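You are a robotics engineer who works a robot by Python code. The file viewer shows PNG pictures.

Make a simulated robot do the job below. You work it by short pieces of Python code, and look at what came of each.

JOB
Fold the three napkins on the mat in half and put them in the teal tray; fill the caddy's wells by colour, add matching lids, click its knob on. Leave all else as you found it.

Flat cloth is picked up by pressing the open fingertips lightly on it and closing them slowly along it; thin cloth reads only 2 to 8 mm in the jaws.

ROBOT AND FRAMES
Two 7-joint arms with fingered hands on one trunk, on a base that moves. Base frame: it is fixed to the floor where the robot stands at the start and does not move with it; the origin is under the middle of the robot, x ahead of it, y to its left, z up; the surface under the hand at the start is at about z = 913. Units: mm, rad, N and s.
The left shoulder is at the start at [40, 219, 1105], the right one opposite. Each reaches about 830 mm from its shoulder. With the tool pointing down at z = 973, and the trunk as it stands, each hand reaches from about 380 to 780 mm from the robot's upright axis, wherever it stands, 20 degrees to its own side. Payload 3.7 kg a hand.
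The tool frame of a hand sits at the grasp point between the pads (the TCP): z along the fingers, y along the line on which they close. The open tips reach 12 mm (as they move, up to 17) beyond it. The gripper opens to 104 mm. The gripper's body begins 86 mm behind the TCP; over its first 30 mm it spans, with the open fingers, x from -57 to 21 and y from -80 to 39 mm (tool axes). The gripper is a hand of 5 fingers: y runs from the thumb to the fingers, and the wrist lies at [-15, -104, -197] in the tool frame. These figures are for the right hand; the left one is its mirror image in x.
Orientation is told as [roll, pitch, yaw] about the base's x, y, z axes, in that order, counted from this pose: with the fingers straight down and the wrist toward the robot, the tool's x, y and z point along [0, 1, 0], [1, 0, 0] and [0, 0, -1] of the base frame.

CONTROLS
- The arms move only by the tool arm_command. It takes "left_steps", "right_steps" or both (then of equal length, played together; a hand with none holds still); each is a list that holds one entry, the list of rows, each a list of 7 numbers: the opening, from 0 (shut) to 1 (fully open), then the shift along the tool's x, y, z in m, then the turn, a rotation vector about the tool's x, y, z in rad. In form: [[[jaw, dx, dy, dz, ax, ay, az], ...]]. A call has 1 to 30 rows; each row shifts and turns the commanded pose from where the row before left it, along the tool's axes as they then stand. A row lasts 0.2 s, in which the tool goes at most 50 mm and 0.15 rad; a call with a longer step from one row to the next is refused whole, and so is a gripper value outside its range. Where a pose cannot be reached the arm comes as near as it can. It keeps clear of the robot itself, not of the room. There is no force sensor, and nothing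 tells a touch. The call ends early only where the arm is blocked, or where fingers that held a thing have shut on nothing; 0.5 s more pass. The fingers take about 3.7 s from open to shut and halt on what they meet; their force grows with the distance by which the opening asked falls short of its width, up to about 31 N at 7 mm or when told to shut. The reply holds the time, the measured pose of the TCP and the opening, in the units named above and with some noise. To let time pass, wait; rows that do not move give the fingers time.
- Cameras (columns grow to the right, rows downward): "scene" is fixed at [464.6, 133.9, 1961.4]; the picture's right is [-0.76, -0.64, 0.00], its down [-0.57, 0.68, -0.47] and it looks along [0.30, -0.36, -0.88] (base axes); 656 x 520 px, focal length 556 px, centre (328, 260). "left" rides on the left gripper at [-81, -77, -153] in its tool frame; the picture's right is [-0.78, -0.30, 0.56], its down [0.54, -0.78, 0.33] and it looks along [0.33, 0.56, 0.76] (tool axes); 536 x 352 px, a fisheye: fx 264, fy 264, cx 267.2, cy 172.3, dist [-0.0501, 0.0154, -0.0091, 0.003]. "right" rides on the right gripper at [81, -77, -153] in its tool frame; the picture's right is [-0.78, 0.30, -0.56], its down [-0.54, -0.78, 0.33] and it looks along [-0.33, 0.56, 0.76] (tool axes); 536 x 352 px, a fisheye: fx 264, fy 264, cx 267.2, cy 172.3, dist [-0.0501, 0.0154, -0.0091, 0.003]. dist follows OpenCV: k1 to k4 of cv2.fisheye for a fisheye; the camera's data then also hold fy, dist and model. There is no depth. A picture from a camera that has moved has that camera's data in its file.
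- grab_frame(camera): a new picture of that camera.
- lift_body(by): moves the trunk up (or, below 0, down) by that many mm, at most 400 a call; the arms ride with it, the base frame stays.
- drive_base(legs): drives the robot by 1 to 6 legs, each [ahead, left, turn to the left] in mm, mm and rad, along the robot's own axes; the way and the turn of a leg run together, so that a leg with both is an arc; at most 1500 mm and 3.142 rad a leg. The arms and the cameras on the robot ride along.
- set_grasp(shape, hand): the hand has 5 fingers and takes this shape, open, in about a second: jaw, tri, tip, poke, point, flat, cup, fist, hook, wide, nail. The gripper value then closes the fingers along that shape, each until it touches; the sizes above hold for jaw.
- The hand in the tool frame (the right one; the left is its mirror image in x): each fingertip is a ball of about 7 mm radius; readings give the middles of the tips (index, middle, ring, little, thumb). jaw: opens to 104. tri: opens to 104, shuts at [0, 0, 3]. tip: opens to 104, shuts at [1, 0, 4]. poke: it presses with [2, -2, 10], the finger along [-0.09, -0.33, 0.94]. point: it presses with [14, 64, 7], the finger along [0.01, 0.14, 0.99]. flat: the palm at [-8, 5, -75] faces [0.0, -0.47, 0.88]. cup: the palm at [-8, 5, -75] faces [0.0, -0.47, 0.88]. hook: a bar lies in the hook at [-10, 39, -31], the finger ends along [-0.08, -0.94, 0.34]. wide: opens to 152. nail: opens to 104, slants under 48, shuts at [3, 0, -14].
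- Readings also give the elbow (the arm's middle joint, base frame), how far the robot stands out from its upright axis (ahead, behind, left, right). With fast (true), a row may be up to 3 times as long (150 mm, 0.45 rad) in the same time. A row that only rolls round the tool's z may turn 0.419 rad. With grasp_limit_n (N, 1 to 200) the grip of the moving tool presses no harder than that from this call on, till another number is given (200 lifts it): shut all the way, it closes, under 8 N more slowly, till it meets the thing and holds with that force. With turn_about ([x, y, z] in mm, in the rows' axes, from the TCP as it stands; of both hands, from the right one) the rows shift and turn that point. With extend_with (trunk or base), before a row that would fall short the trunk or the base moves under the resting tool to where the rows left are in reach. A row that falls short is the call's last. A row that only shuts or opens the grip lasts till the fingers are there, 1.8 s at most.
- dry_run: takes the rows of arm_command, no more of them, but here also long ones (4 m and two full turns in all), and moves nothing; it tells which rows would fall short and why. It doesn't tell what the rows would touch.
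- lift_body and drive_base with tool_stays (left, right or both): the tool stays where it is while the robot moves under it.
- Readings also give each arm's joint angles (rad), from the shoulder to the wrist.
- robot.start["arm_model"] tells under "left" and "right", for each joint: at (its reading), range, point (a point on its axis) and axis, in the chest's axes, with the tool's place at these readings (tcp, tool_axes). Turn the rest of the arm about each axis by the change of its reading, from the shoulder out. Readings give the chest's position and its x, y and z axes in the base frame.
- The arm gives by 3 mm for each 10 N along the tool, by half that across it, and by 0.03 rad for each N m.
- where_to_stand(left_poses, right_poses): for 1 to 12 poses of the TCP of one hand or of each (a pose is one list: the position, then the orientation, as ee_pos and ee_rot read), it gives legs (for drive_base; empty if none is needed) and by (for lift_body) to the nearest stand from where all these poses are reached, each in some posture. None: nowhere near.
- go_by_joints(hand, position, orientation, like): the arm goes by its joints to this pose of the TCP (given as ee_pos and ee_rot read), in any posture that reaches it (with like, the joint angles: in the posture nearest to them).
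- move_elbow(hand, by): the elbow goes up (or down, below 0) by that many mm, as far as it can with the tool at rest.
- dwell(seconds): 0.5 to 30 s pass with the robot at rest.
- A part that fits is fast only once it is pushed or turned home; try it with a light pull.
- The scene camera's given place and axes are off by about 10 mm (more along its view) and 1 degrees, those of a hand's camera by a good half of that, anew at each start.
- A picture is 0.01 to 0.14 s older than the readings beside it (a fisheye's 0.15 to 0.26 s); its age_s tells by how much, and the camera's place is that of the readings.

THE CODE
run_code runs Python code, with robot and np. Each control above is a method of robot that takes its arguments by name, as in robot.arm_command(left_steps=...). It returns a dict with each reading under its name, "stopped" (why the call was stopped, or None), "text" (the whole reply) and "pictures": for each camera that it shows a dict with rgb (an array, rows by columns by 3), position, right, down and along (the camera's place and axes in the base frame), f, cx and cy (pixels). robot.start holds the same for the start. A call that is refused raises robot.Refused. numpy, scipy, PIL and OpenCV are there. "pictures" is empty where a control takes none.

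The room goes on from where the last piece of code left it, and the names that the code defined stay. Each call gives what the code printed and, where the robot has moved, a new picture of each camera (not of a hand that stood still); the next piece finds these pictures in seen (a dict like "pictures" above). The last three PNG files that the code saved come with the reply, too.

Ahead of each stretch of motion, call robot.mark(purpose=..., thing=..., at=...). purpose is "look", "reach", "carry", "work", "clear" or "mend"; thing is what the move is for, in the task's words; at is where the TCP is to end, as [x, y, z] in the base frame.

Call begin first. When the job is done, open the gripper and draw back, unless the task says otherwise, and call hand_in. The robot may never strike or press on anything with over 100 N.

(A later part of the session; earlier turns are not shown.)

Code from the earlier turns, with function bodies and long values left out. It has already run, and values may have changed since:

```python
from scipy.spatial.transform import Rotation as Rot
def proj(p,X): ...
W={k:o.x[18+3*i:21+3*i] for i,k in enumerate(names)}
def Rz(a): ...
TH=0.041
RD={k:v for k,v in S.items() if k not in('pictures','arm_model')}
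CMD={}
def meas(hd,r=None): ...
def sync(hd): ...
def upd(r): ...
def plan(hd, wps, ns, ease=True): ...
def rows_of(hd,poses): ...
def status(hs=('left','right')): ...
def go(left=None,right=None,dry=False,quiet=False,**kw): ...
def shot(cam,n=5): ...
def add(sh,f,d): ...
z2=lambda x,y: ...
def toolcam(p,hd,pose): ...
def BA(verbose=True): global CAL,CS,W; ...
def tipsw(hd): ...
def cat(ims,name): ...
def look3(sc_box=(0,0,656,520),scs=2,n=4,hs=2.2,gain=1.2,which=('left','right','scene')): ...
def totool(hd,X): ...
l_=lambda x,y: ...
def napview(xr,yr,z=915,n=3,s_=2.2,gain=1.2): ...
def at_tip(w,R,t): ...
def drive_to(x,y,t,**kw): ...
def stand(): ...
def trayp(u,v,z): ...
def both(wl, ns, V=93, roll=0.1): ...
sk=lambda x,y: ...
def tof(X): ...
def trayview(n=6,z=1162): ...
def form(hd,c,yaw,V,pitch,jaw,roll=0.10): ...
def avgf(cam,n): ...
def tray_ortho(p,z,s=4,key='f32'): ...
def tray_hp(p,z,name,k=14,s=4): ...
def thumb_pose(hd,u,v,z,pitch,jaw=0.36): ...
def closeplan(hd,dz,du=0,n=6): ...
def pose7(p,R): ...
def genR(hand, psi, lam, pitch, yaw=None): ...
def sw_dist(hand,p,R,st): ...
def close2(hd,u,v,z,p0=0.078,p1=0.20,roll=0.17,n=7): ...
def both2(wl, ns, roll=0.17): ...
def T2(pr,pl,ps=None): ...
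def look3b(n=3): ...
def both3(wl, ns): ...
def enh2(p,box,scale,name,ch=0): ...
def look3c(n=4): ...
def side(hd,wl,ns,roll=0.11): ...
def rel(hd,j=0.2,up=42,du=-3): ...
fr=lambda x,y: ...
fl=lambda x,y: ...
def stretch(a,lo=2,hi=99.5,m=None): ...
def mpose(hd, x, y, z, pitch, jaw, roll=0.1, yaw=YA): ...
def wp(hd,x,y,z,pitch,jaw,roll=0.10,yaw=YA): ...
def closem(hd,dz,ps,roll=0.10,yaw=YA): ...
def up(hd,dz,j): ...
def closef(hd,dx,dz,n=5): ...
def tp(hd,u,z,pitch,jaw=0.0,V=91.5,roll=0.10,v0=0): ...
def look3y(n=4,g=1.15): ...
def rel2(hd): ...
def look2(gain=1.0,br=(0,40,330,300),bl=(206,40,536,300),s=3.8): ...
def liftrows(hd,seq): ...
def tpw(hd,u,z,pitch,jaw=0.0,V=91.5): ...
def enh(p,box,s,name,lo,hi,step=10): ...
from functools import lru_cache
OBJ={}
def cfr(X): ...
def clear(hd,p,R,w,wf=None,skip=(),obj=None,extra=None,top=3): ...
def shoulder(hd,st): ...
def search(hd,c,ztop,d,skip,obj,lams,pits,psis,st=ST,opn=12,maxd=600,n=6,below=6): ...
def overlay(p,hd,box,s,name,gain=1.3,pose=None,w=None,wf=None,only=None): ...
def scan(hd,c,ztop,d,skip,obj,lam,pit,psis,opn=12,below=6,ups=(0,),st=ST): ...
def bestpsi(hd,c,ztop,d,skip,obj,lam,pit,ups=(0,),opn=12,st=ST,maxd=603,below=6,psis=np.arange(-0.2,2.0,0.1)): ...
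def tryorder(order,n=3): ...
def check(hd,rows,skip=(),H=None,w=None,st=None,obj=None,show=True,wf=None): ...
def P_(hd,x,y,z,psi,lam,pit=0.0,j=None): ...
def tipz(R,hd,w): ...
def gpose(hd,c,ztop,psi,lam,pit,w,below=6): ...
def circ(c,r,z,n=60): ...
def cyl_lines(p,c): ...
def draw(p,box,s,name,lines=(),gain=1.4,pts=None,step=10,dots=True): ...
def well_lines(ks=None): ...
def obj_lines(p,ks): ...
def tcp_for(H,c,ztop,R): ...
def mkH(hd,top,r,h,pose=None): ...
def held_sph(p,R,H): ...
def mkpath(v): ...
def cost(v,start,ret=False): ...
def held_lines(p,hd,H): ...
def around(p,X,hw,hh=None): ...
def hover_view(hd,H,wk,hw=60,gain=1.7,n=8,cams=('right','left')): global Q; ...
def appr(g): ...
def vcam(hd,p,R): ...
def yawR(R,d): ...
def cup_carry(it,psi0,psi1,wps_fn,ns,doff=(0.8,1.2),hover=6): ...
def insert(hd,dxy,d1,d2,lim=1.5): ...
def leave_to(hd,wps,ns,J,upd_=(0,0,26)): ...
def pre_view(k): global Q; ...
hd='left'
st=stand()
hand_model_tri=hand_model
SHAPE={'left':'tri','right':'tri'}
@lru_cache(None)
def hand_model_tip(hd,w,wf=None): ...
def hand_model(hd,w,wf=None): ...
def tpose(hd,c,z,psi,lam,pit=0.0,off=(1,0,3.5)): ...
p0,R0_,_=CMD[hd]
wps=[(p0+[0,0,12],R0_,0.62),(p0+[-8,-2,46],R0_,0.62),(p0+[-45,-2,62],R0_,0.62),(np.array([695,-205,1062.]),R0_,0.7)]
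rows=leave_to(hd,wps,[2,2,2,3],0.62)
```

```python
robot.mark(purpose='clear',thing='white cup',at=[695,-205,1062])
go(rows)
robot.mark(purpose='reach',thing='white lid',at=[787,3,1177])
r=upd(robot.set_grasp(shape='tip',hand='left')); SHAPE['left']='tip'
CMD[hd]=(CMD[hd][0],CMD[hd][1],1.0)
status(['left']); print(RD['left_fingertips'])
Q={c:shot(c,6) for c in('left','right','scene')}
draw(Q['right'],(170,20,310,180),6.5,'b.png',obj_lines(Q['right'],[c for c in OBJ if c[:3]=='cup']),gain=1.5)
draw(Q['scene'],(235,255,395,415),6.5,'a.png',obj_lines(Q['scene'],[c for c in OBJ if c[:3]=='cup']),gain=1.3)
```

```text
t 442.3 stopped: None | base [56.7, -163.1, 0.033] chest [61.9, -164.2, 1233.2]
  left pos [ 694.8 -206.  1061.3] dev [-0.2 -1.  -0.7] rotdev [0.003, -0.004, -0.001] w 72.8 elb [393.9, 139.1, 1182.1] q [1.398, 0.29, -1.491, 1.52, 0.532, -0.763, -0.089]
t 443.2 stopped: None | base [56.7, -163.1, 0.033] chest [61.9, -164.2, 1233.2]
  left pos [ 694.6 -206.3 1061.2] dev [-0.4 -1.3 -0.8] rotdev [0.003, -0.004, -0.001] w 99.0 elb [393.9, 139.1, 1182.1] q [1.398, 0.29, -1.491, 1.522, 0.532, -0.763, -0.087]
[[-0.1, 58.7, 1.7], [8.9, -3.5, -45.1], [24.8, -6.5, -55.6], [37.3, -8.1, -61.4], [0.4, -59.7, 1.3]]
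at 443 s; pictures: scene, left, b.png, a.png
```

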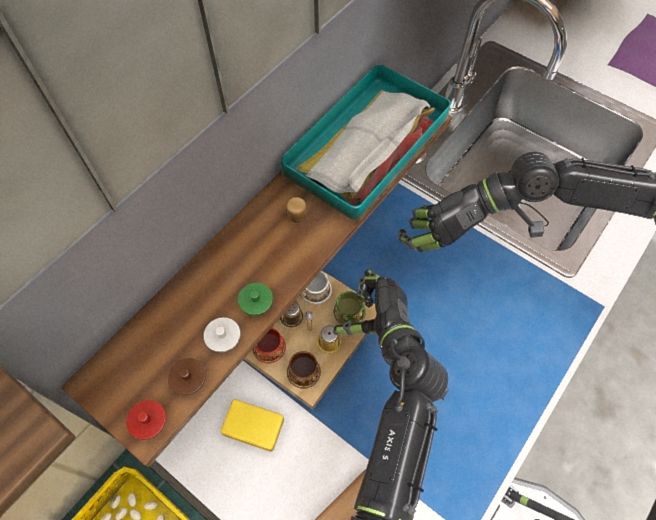

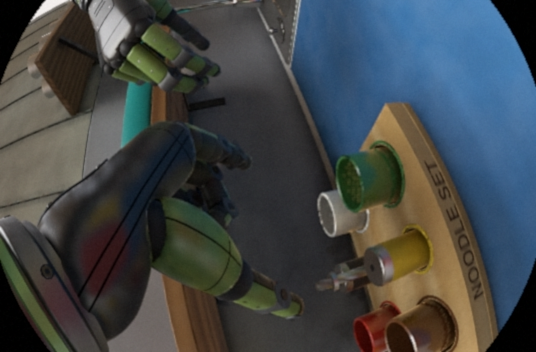

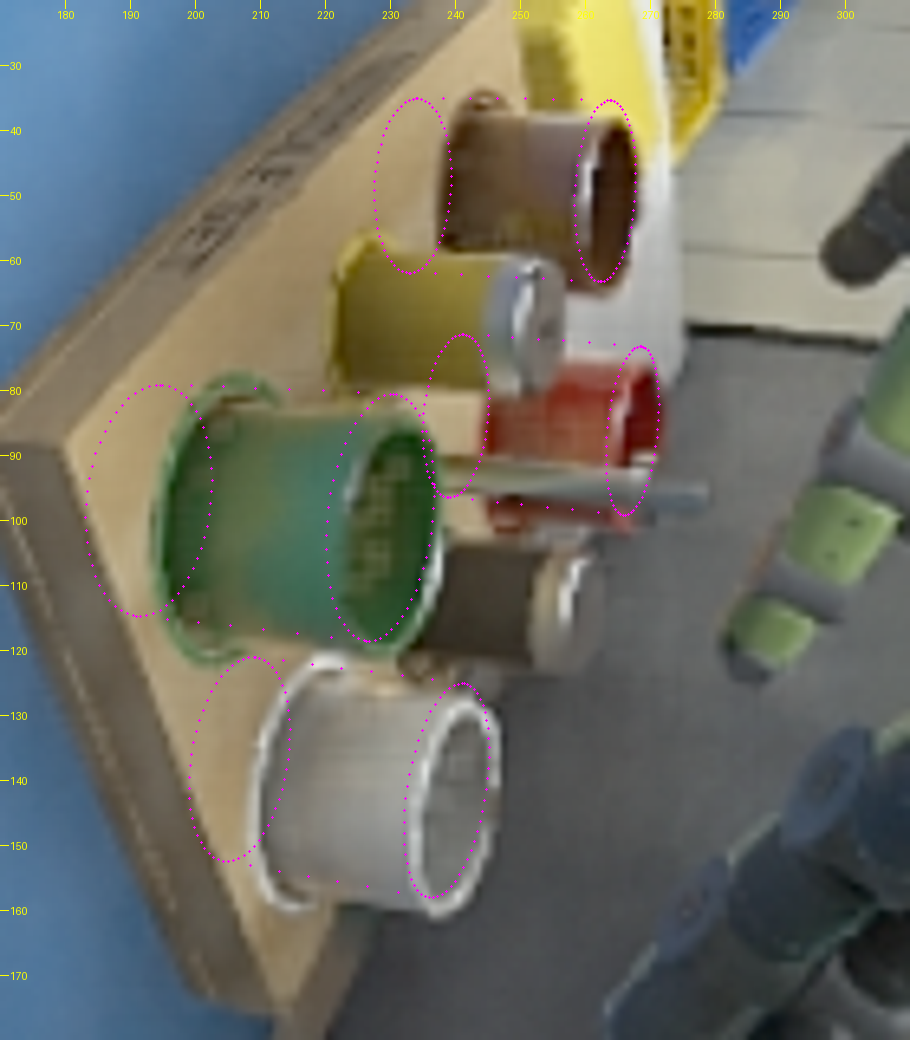

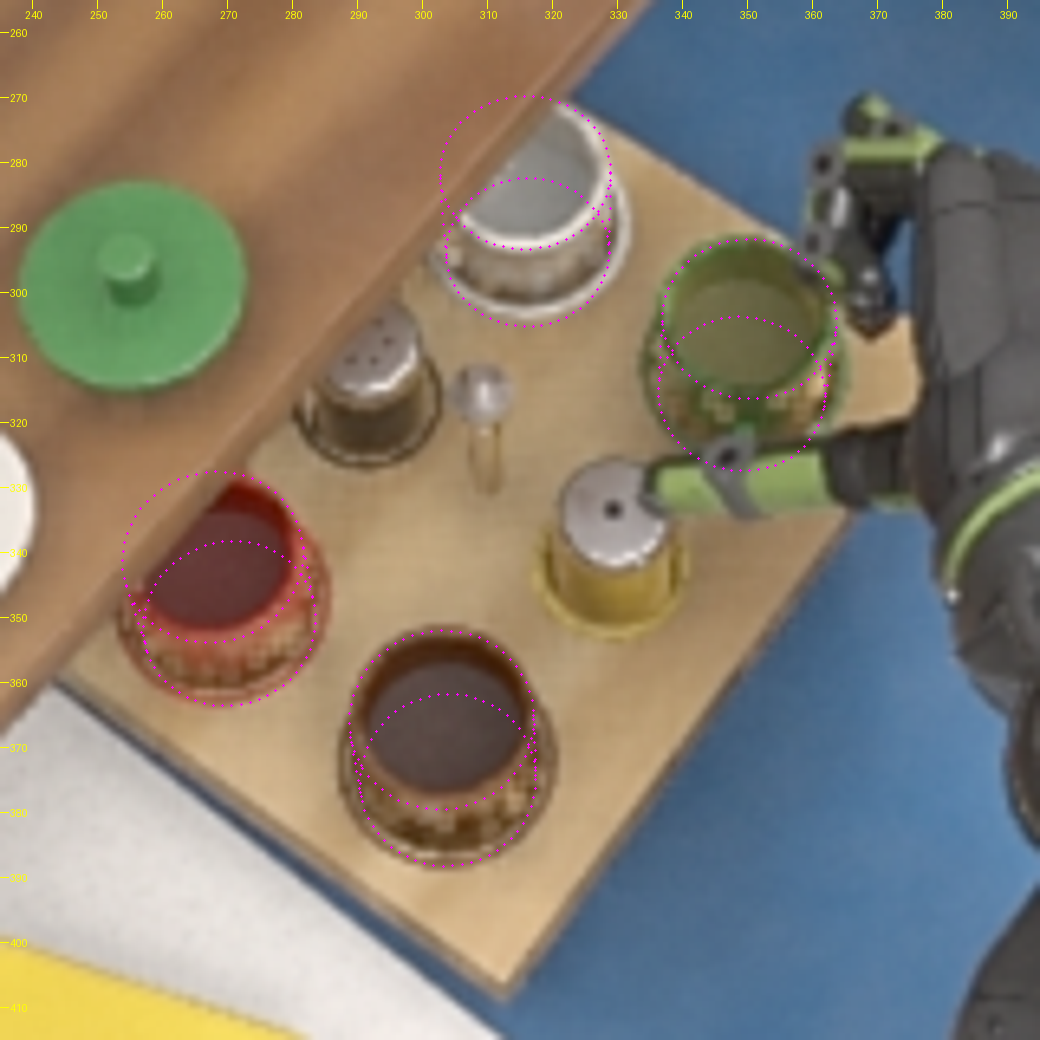

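```python
JL=0.33
OFF=(0,0,3.8)
gL=tpose(hd,W['lid_wht'],1177.0,1.3,0.9,0.0,OFF)
preL=gL[0]+appr(gL)*22+[0,0,14]
p0,R0_,_=CMD[hd]
wps=[(np.array([684,-140,1130.]),R0_,0.78),(np.array([700,-45,1198.]),gL[1],0.5),(preL,gL[1],JL)]
rows=plan(hd,wps,[4,5,5])
o=check(hd,rows,show=False)
if min(x[2] for x in o)[0]>8:
    go(rows); print(RD['left_fingertips']); print(tipsw(hd).round(1))
    Q={c:shot(c,6) for c in('left','right','scene')}
    draw(Q['left'],around(Q['left'],W['lid_wht']-[0,0,8],70),7,'a.png',obj_lines(Q['left'],['lid_wht']),gain=1.6)
    draw(Q['scene'],around(Q['scene'],W['lid_wht']-[0,0,8],45),10,'b.png',obj_lines(Q['scene'],['lid_wht']),gain=1.1)
else:
    for x in o: print(x)
```

```text
left min clear (14.1, 'lid_wht', 'index') max reach 509
t 446.5 stopped: None | base [56.7, -163.1, 0.033] chest [62.2, -163.4, 1236.1]
  left pos [ 763.1   -5.1 1193.3] dev [-0.38 -0.78 -0.06] rotdev [0.001, -0.004, 0.001] w 35.4 elb [360.0, 224.0, 1264.8] q [1.66, 0.581, -1.41, 1.326, 1.257, -0.778, -0.749]
[[-0.2, 21.8, 3.4], [8.3, -4.1, -47.6], [24.8, -6.5, -55.6], [36.9, -8.0, -62.5], [0.0, -24.3, 1.4]]
[[ 772.2  -25.1 1191. ]
 [ 731.1  -11.1 1229.3]
 [ 734.1   -7.6 1247.2]
 [ 735.6   -5.6 1261. ]
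 [ 756.7   18.4 1192.4]]
at 447 s; pictures: scene, left, a.png, b.png
```

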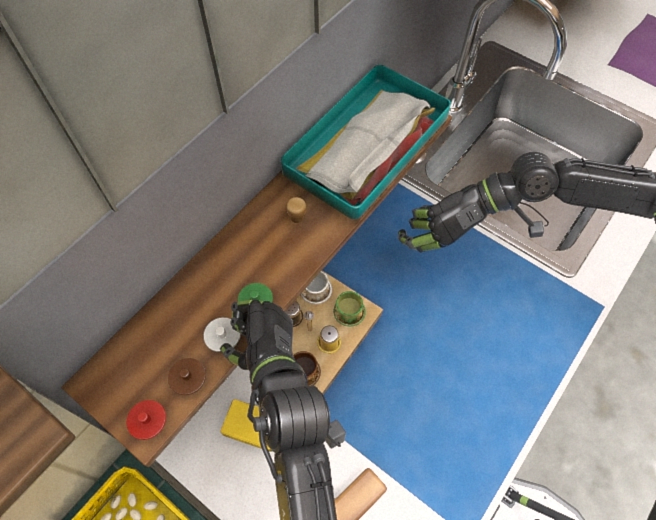

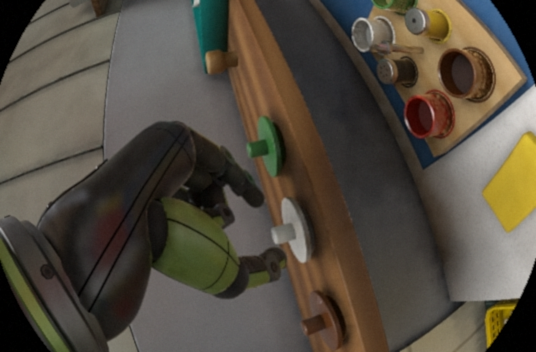

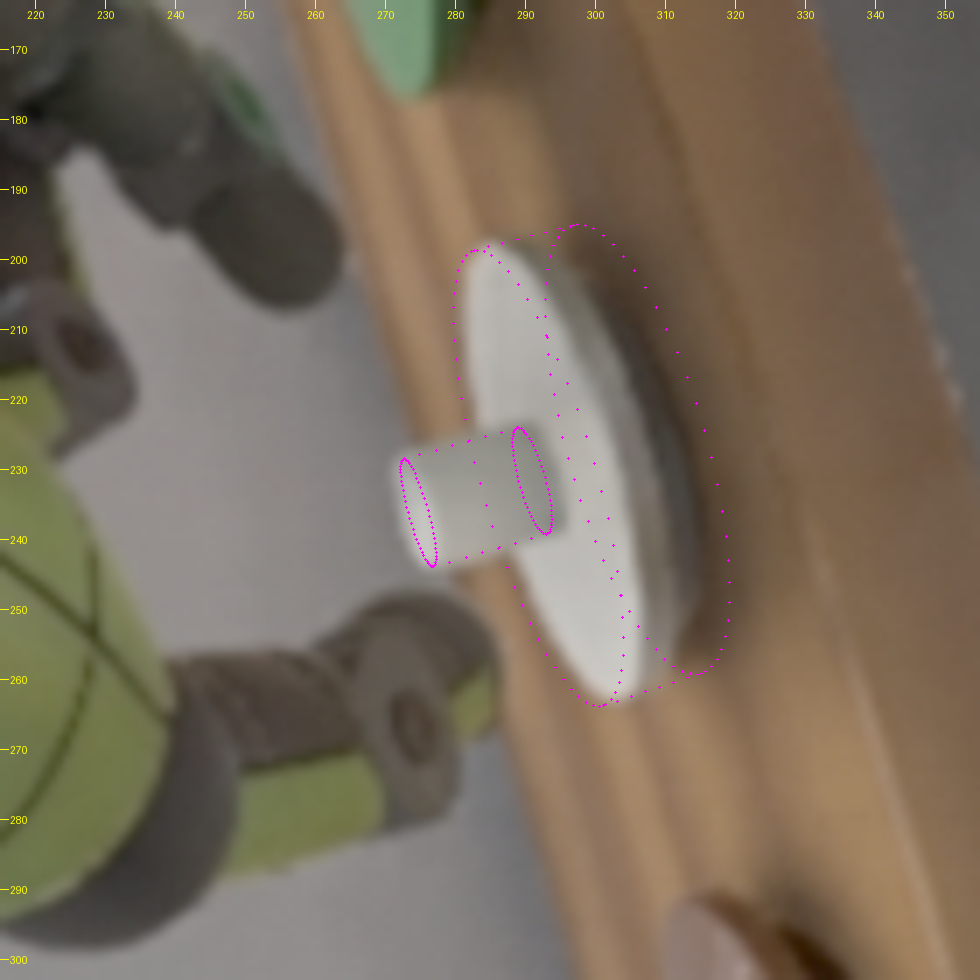

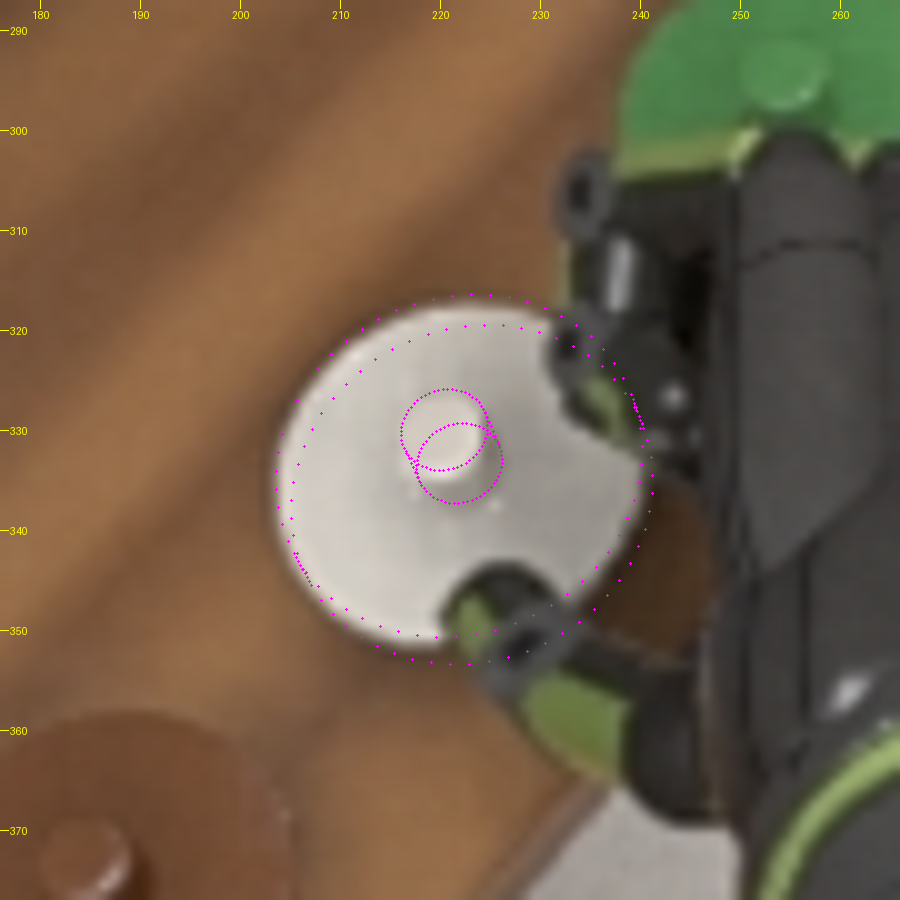

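```python
def sph_lines(p,c,r):
    d=c-p['position']; d/=np.linalg.norm(d); e1=np.cross(d,[0,0,1.]); e1/=np.linalg.norm(e1); e2=np.cross(d,e1); t=np.linspace(0,2*np.pi,30)[:,None]
    return c+r*(np.cos(t)*e1+np.sin(t)*e2)
def tips_lines(p,hd,r=7.5):
    T=tipsw(hd); return [sph_lines(p,T[i],r) for i in(0,4)]
for k in('wht','red','brn','grn'):
    x,y=W['lid_'+k][:2]; OBJ['lid_'+k]=[(x,y,26.7,1164,1167.6),(x,y,6.8,1167.6,1183),(x,y,22,1157,1164)]
draw(Q['left'],around(Q['left'],W['lid_wht']-[10,0,0],55),9,'a.png',obj_lines(Q['left'],['lid_wht'])+tips_lines(Q['left'],hd),gain=1.8)
draw(Q['scene'],around(Q['scene'],W['lid_wht']-[10,0,0],28),17,'b.png',obj_lines(Q['scene'],['lid_wht'])[:8]+tips_lines(Q['scene'],hd),gain=1.1)
```

```text
at 447 s; pictures: a.png, b.png
```

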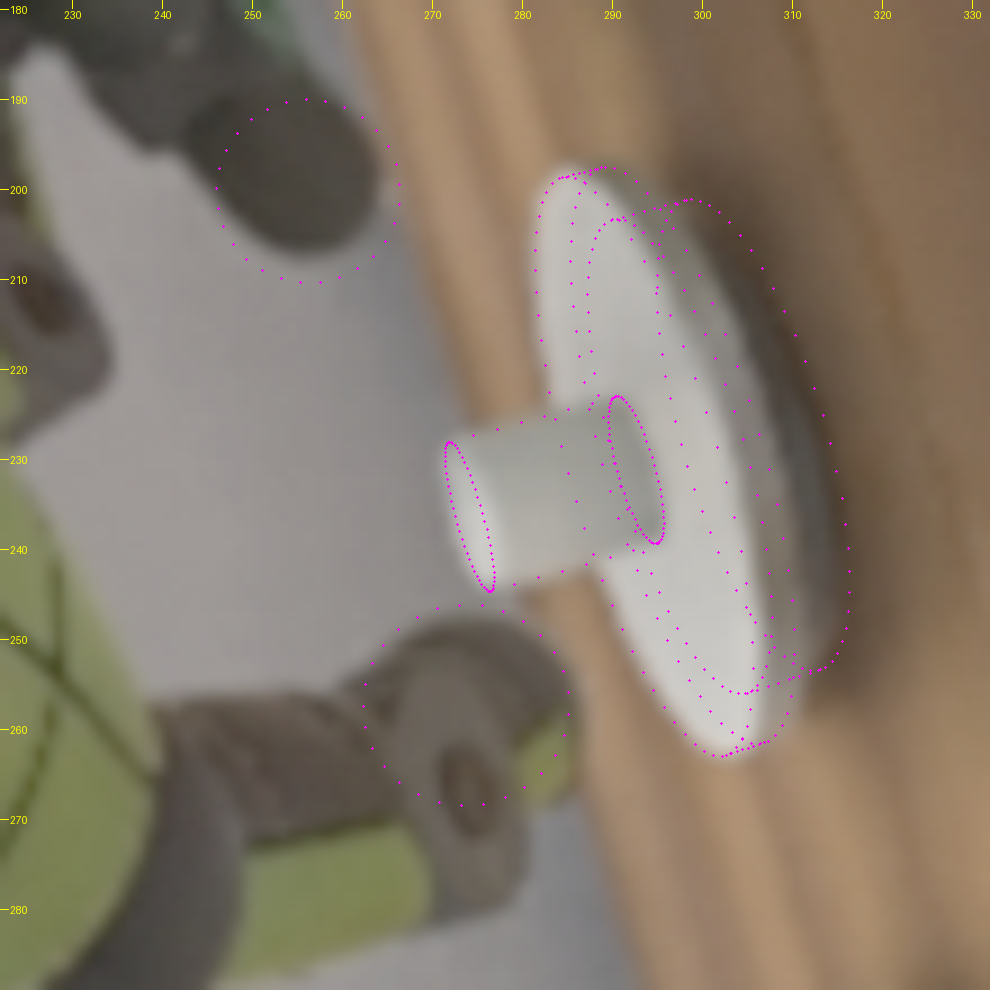

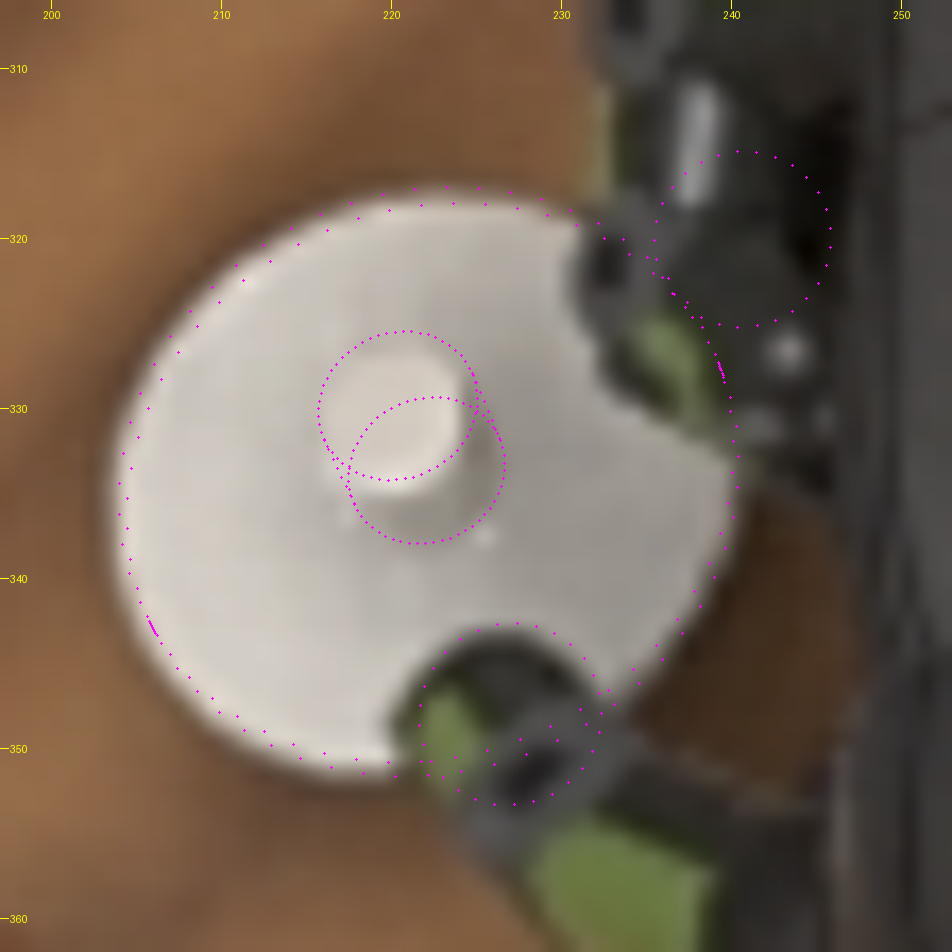

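```python
gL=tpose(hd,W['lid_wht'],1176.4,1.3,0.9,0.0,(0,0,3.3)); pg=gL[0]+[0.3,0.7,0.3]; R=gL[1]
rows=plan(hd,[(pg+appr(gL)*7+[0,0,3],R,0.3),(pg,R,0.27)],[3,3])
go(rows)
go([(pg,R,.2),(pg,R,0),(pg,R,0)],grasp_limit_n=20)
print(RD['left_fingertips']); print(tipsw(hd).round(1))
Q={c:shot(c,6) for c in('left','right','scene')}
draw(Q['left'],around(Q['left'],W['lid_wht']-[0,0,8],55),9,'a.png',obj_lines(Q['left'],['lid_wht'])[:8]+tips_lines(Q['left'],hd),gain=2)
draw(Q['scene'],around(Q['scene'],W['lid_wht']-[0,0,8],28),17,'b.png',obj_lines(Q['scene'],['lid_wht'])[:8]+tips_lines(Q['scene'],hd),gain=1.2)
```

```text
t 448.1 stopped: None | base [56.7, -163.1, 0.033] chest [62.3, -163.3, 1236.1]
  left pos [ 784.7    2.7 1178.5] dev [-0.39 -0.55 -0.25] rotdev [0.0, -0.004, 0.001] w 26.2 elb [366.9, 214.0, 1256.1] q [1.627, 0.543, -1.4, 1.213, 1.3, -0.738, -0.852]
t 449.6 stopped: None | base [56.8, -163.1, 0.031] chest [61.9, -163.7, 1236.1]
  left pos [ 784.4    2.2 1180.5] dev [-0.69 -1.05  1.75] rotdev [-0.002, -0.008, 0.001] w 15.5 elb [366.9, 214.0, 1256.1] q [1.628, 0.543, -1.4, 1.215, 1.299, -0.738, -0.85]
[[-4.1, 10.9, 2.8], [8.8, -3.0, -56.5], [25.1, -7.4, -63.1], [35.5, -7.4, -67.8], [0.1, -11.6, 0.2]]
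[[ 787.5   -8.3 1175.6]
 [ 746.2   -6.8 1222.2]
 [ 749.5   -1.1 1239.1]
 [ 752.    -0.2 1250.2]
 [ 781.    13.3 1180.4]]
at 450 s; pictures: scene, left, a.png, b.png
```

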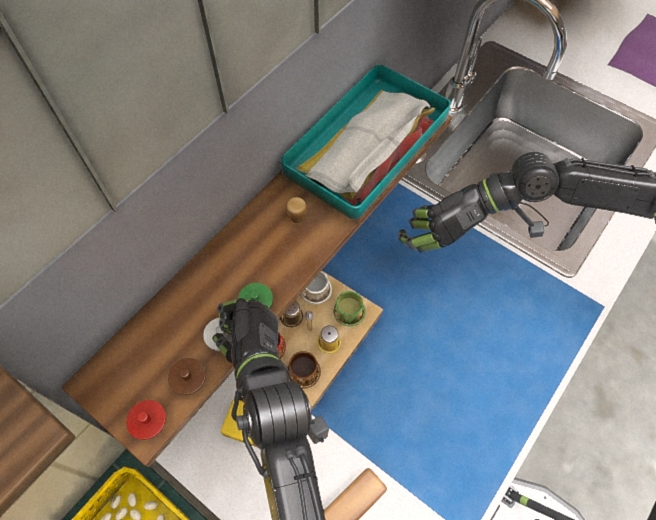

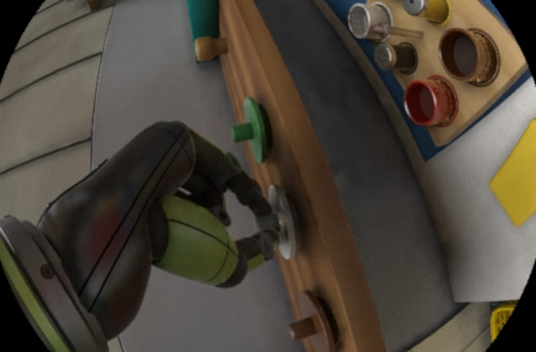

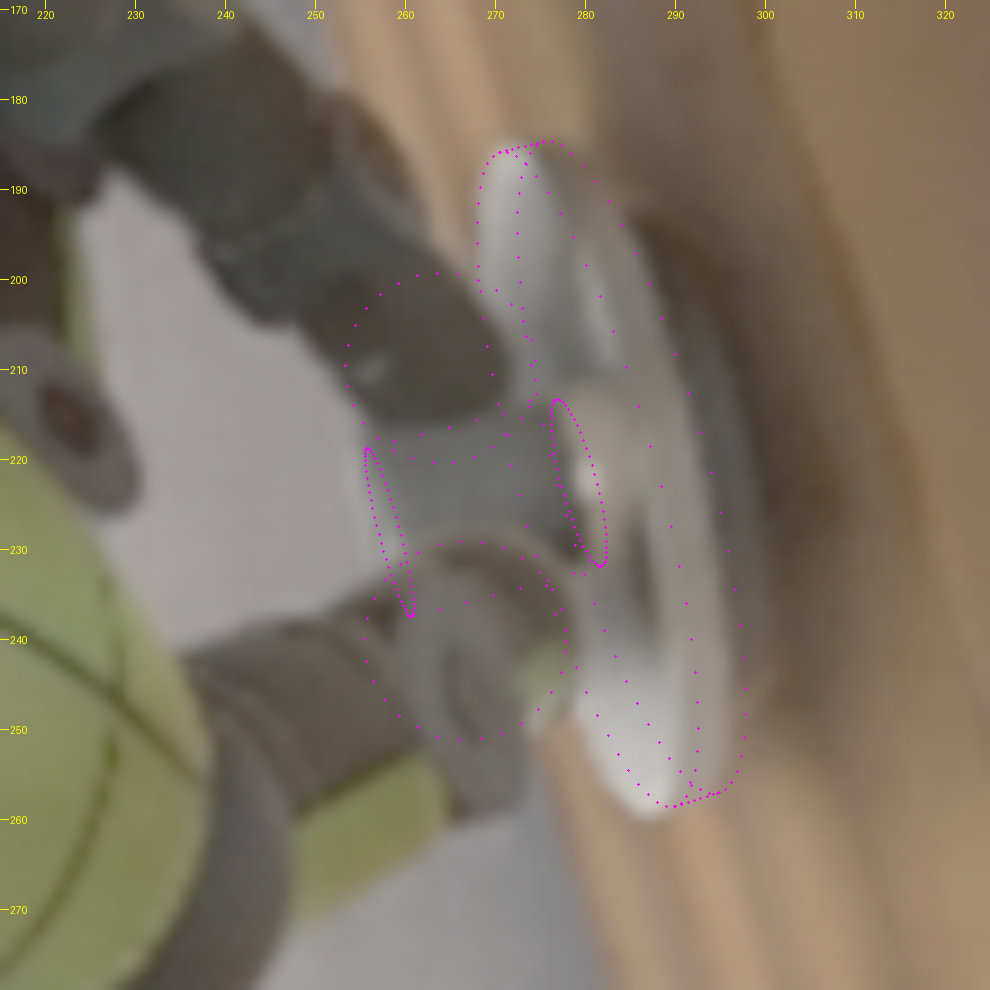

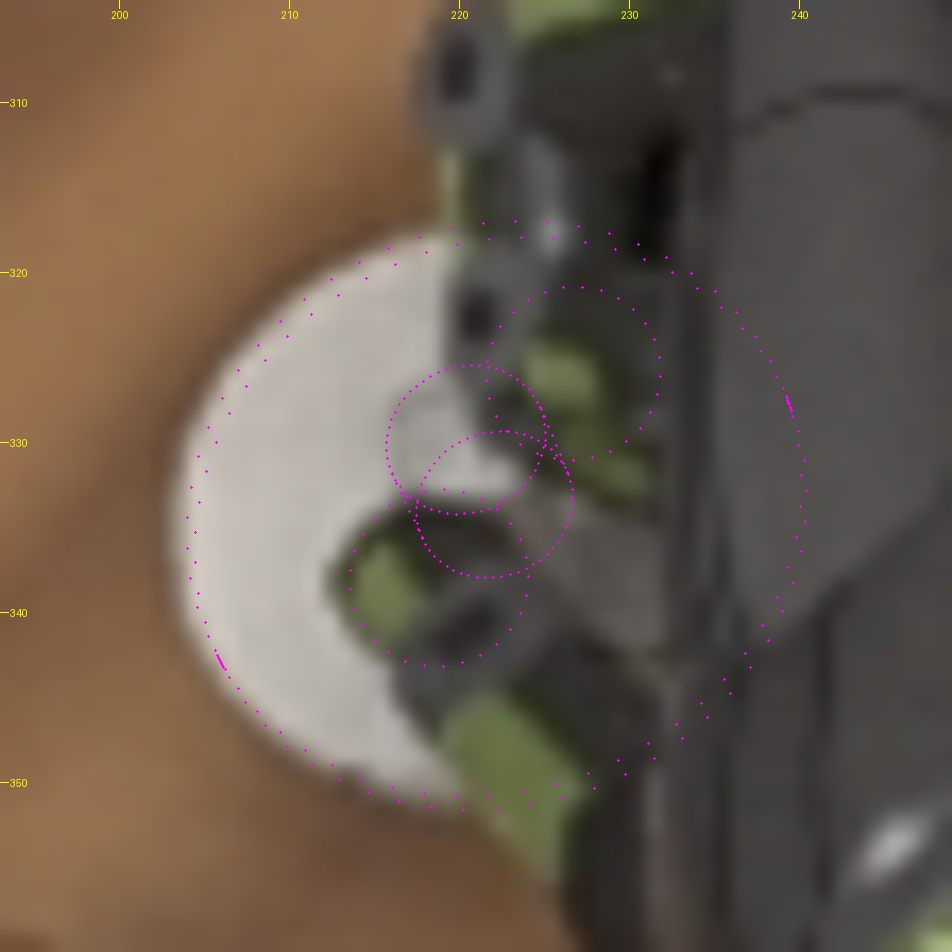

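```python
HL=mkH(hd,[787.6,3.8,1168.0],26.7,11); print(HL[0])
p0,R0_,_=CMD[hd]
robot.mark(purpose='carry',thing='white lid',at=[797,-223,992])
go(plan(hd,[(p0+[-6,-2,16],R0_,0)],[3]))
print(RD['left_fingertips'])
def lid_lines(p,hd,H):
    P,R=meas(hd); top=P+R@H[0]; a=R@H[4]; d=top-p['position']; e1=np.cross(a,d); e1/=np.linalg.norm(e1); e2=np.cross(a,e1); t=np.linspace(0,2*np.pi,60)[:,None]; c=np.cos(t)*e1+np.sin(t)*e2
    return [top+26.7*c,top-3.6*a+26.7*c,top-10.6*a+22*c,top+15.4*a+6.8*c[::3]]
Q={c:shot(c,8) for c in('left','right','scene')}
c0=meas(hd)[0]
draw(Q['left'],around(Q['left'],c0-[0,0,8],55),9,'a.png',lid_lines(Q['left'],hd,HL),gain=2)
draw(Q['scene'],around(Q['scene'],c0-[0,0,8],28),17,'b.png',lid_lines(Q['scene'],hd,HL)[:1],gain=1.2)
```

```text
[-7.66 -0.59 10.49]
t 450.6 stopped: None | base [56.7, -163.1, 0.033] chest [62.0, -163.2, 1233.9]
  left pos [ 778.1    0.5 1194.5] dev [-0.99 -0.75 -0.25] rotdev [0.001, -0.004, 0.002] w 13.3 elb [365.1, 216.1, 1268.2] q [1.677, 0.55, -1.431, 1.234, 1.325, -0.756, -0.827]
[[-2.7, 11.1, 2.9], [7.6, -2.5, -58.2], [25.5, -4.1, -65.7], [37.0, -4.2, -71.7], [-0.4, -10.9, 2.6]]
at 451 s; pictures: scene, left, a.png, b.png
```

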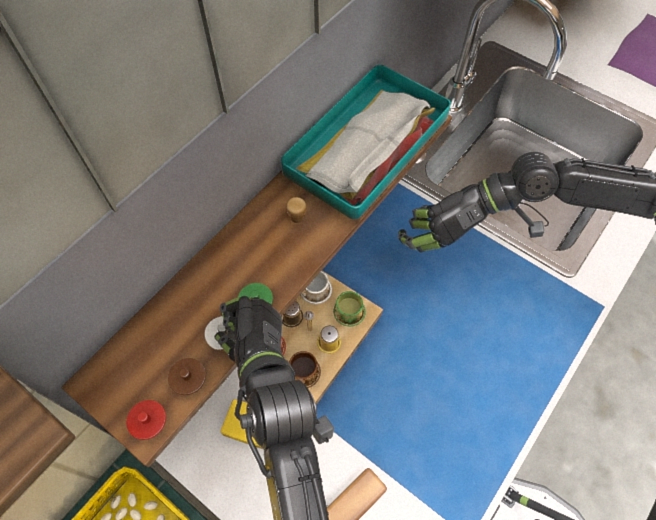

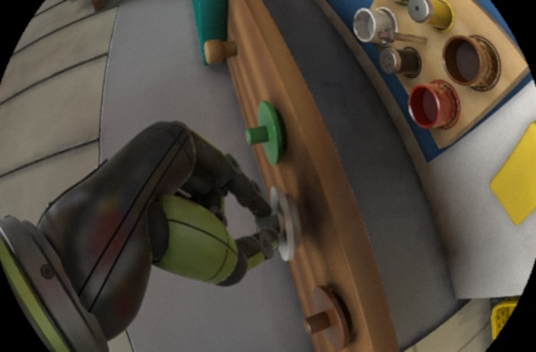

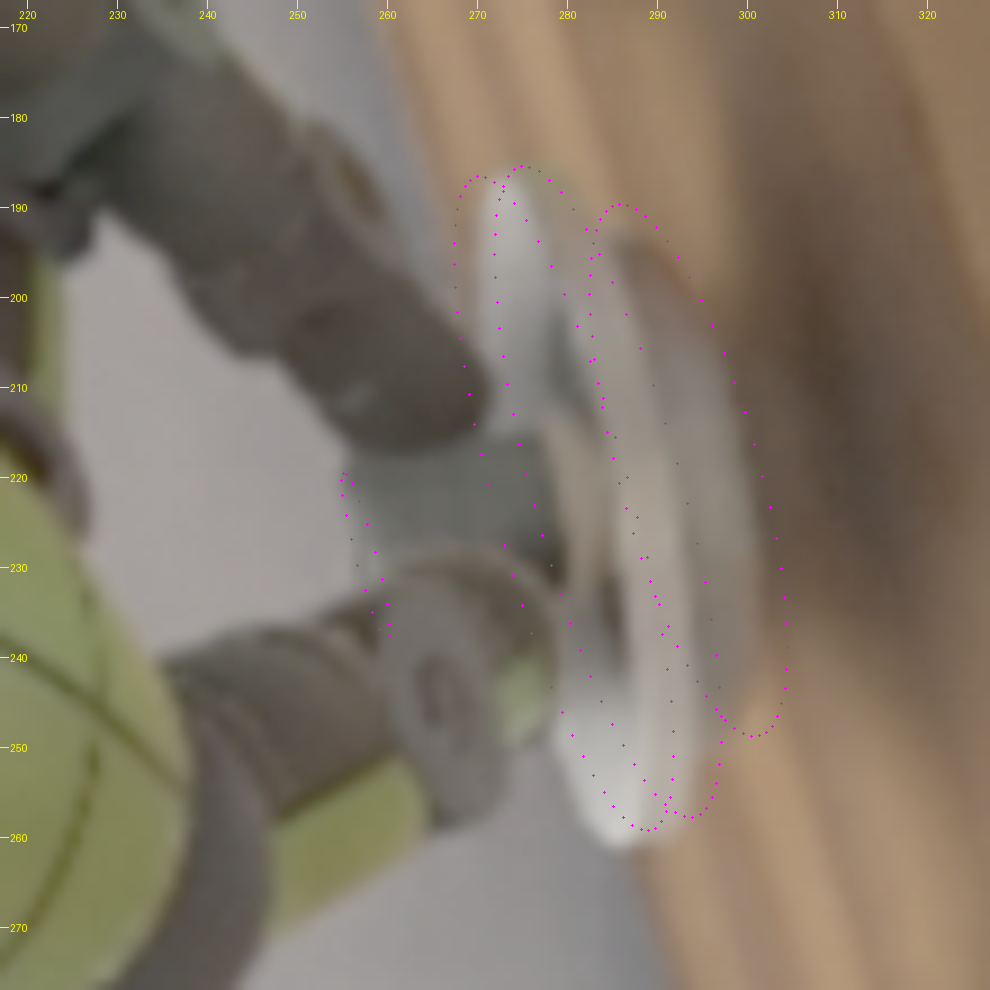

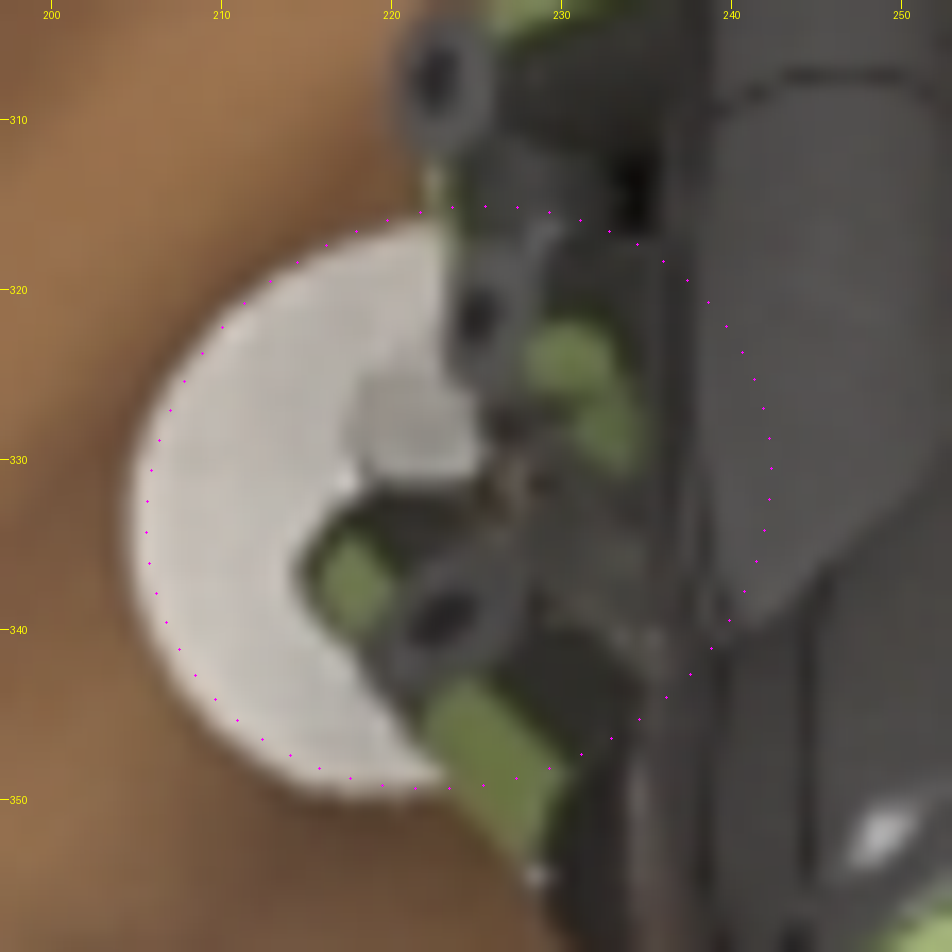

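```python
from scipy.optimize import least_squares
def fit_lid(p,hd,H,groups,prior=0.3):
    P,R=meas(hd); top0=P+R@H[0]; a0=R@H[4]; t=np.linspace(0,2*np.pi,720)[:,None]
    def model(x):
        a=a0+np.array([x[3],x[4],0]); a/=np.linalg.norm(a); return top0+x[:3],a
    def res(x):
        top,a=model(x); e1=np.cross(a,[1,0,0]); e1/=np.linalg.norm(e1); e2=np.cross(a,e1); c=np.cos(t)*e1+np.sin(t)*e2; o=[]
        for (h,r),pts in groups:
            uv=proj(p,top+h*a+r*c); T=np.gradient(uv,axis=0); T/=np.linalg.norm(T,axis=1)[:,None]
            for q in pts:
                i=np.linalg.norm(uv-q,axis=1).argmin(); d=np.array(q)-uv[i]; o.append(d[0]*T[i,1]-d[1]*T[i,0])
        v=top0-p['position']; v/=np.linalg.norm(v)
        return np.r_[o,prior*(v@x[:3])*3]
    s=least_squares(res,np.zeros(5),x_scale=[1,1,1,.02,.02],diff_step=None); top,a=model(s.x)
    print('shift',s.x[:3].round(1),'axis',a.round(3),'res',np.round(s.fun,1))
    return (R.T@(top-P),H[1],H[2],H[3],R.T@a)
g=[((0,26.7),[(273.3,186.3),(285.5,261.2),(277.5,195),(281.5,205),(285.3,220),(287.3,230),(288.5,240),(289,250),(270.3,195),(270,200),(278.5,248),(280.8,255)])]
HL2=fit_lid(Q['left'],hd,HL,g)
draw(Q['left'],(245,178,320,268),11.5,'a.png',lid_lines(Q['left'],hd,HL2),gain=2.4)
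```

```text
shift [-0.1  0.6  0.3] axis [ 0.02 -0.08  1.  ] res [-0.7 -0.3  0.7  0.2  0.  -0.2 -0.2 -0.2  0.3  0.   0.  -0.3 -0.2]
at 451 s; pictures: a.png
```

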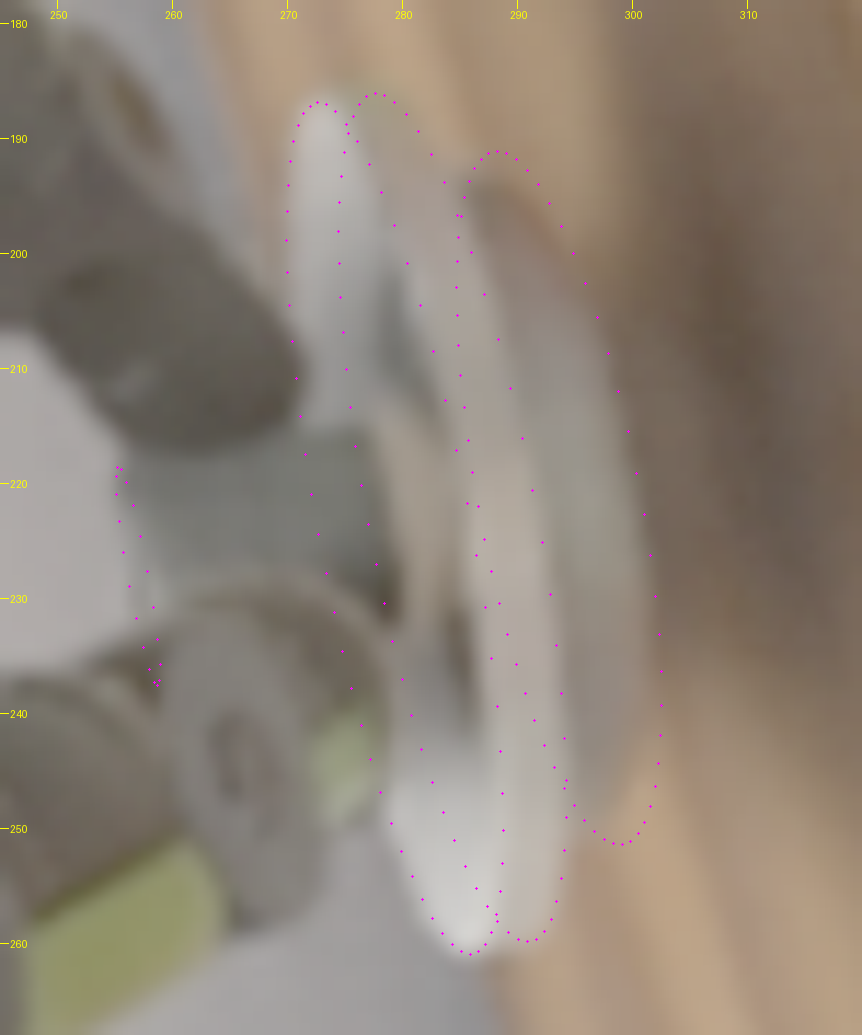

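```python
def level(hd,H,Rcmd):
    pm,Rm=meas(hd); a=Rm@H[4]; v=np.cross(a,[0,0,1.]); return Rot.from_rotvec(v/np.linalg.norm(v)*np.arcsin(np.linalg.norm(v))).as_matrix()@Rcmd
HL=HL2
p0,R0_,_=CMD[hd]; Rl=level(hd,HL,R0_); Rp=yawR(Rl,-0.08)
ph=tcp_for(HL,np.array([797.8,-223.0])+[-0.3,1.6],994.3,Rp)
wps=[(np.array([740,-18,1200.]),R0_,0),(np.array([695,-60,1180.]),Rl,0),(np.array([685,-150,1110.]),Rp,0),(np.array([705,-215,1045.]),Rp,0),(np.array([750,-226,1020.]),Rp,0),(ph+[-8,0,8],Rp,0),(ph,Rp,0)]
rows=plan(hd,wps,[2,3,4,3,2,2,3])
o=check(hd,rows,skip=('lid_wht',),H=HL,w=14)
```

```text
(0, [764, -6, 1197], (15.3, 'shelf', 'held'), 510)
(1, [740, -18, 1200], (18.0, 'shelf', 'held'), 487)
(2, [722, -30, 1197], (16.1, 'shelf', 'held'), 468)
(3, [705, -44, 1189], (13.4, 'shelf', 'held'), 449)
(4, [695, -60, 1180], (17.3, 'shelf', 'held'), 438)
(5, [691, -80, 1167], (23.8, 'shelf', 'held'), 435)
(6, [688, -103, 1150], (28.4, 'shelf', 'held'), 435)
(7, [686, -127, 1130], (34.9, 'shelf', 'held'), 438)
(8, [685, -150, 1110], (47.9, 'shelf', 'held'), 444)
(9, [688, -175, 1088], (58.0, 'post', 'held'), 454)
(10, [695, -199, 1064], (48.3, 'post', 'held'), 472)
(11, [705, -215, 1045], (39.8, 'sh_yel', 'held'), 489)
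(12, [725, -223, 1030], (26.4, 'cup_grn', 'held'), 512)
(13, [750, -226, 1020], (17.0, 'cup_grn', 'held'), 538)
(14, [772, -224, 1017], (13.6, 'cup_wht', 'held'), 558)
(15, [786, -222, 1015], (11.1, 'cup_wht', 'held'), 570)
(16, [790, -222, 1011], (7.8, 'cup_wht', 'held'), 575)
(17, [793, -222, 1008], (4.5, 'cup_wht', 'held'), 578)
(18, [794, -222, 1007], (3.1, 'cup_wht', 'held'), 579)
at 451 s; pictures: none, as the robot has not moved
```

```python
go(rows)
pm,Rm=meas(hd); print((pm+Rm@HL[0]).round(1),(Rm@HL[4]).round(3)); print(RD['left_fingertips'])
def lid_view(k,H,cams=('left','right','scene')):
    global Q
    Q={c:shot(c,10) for c in('left','right','scene')}
    c0=np.array([*OBJ['cup_'+k][0][:2],985.])
    for c,nm,hw in zip(cams,('a.png','b.png','c.png'),(52,28,24)):
        draw(Q[c],around(Q[c],c0,hw),500/hw,nm,lid_lines(Q[c],hd,H)[:(4 if c=='left' else 2)]+[circ(c0,25.5,978,60)],gain=2.0 if c=='left' else 1.5)
lid_view('wht',HL)
```

```text
t 455.6 stopped: None | base [56.7, -163.1, 0.033] chest [62.5, -164.4, 1236.2]
  left pos [ 794.1 -222.7 1006.3] dev [-0.05 -0.39 -0.27] rotdev [0.001, -0.007, -0.003] w 12.6 elb [403.0, 48.9, 1176.7] q [1.382, 0.003, -1.587, 0.81, 0.888, -0.374, -0.44]
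[ 797.5 -221.8  994.1] [-0. -0.  1.]
[[-2.7, 11.1, 2.9], [7.6, -2.5, -58.2], [25.5, -4.1, -65.7], [37.0, -4.2, -71.7], [-1.5, -11.5, 2.5]]
at 456 s; pictures: scene, left, a.png, b.png, c.png
```

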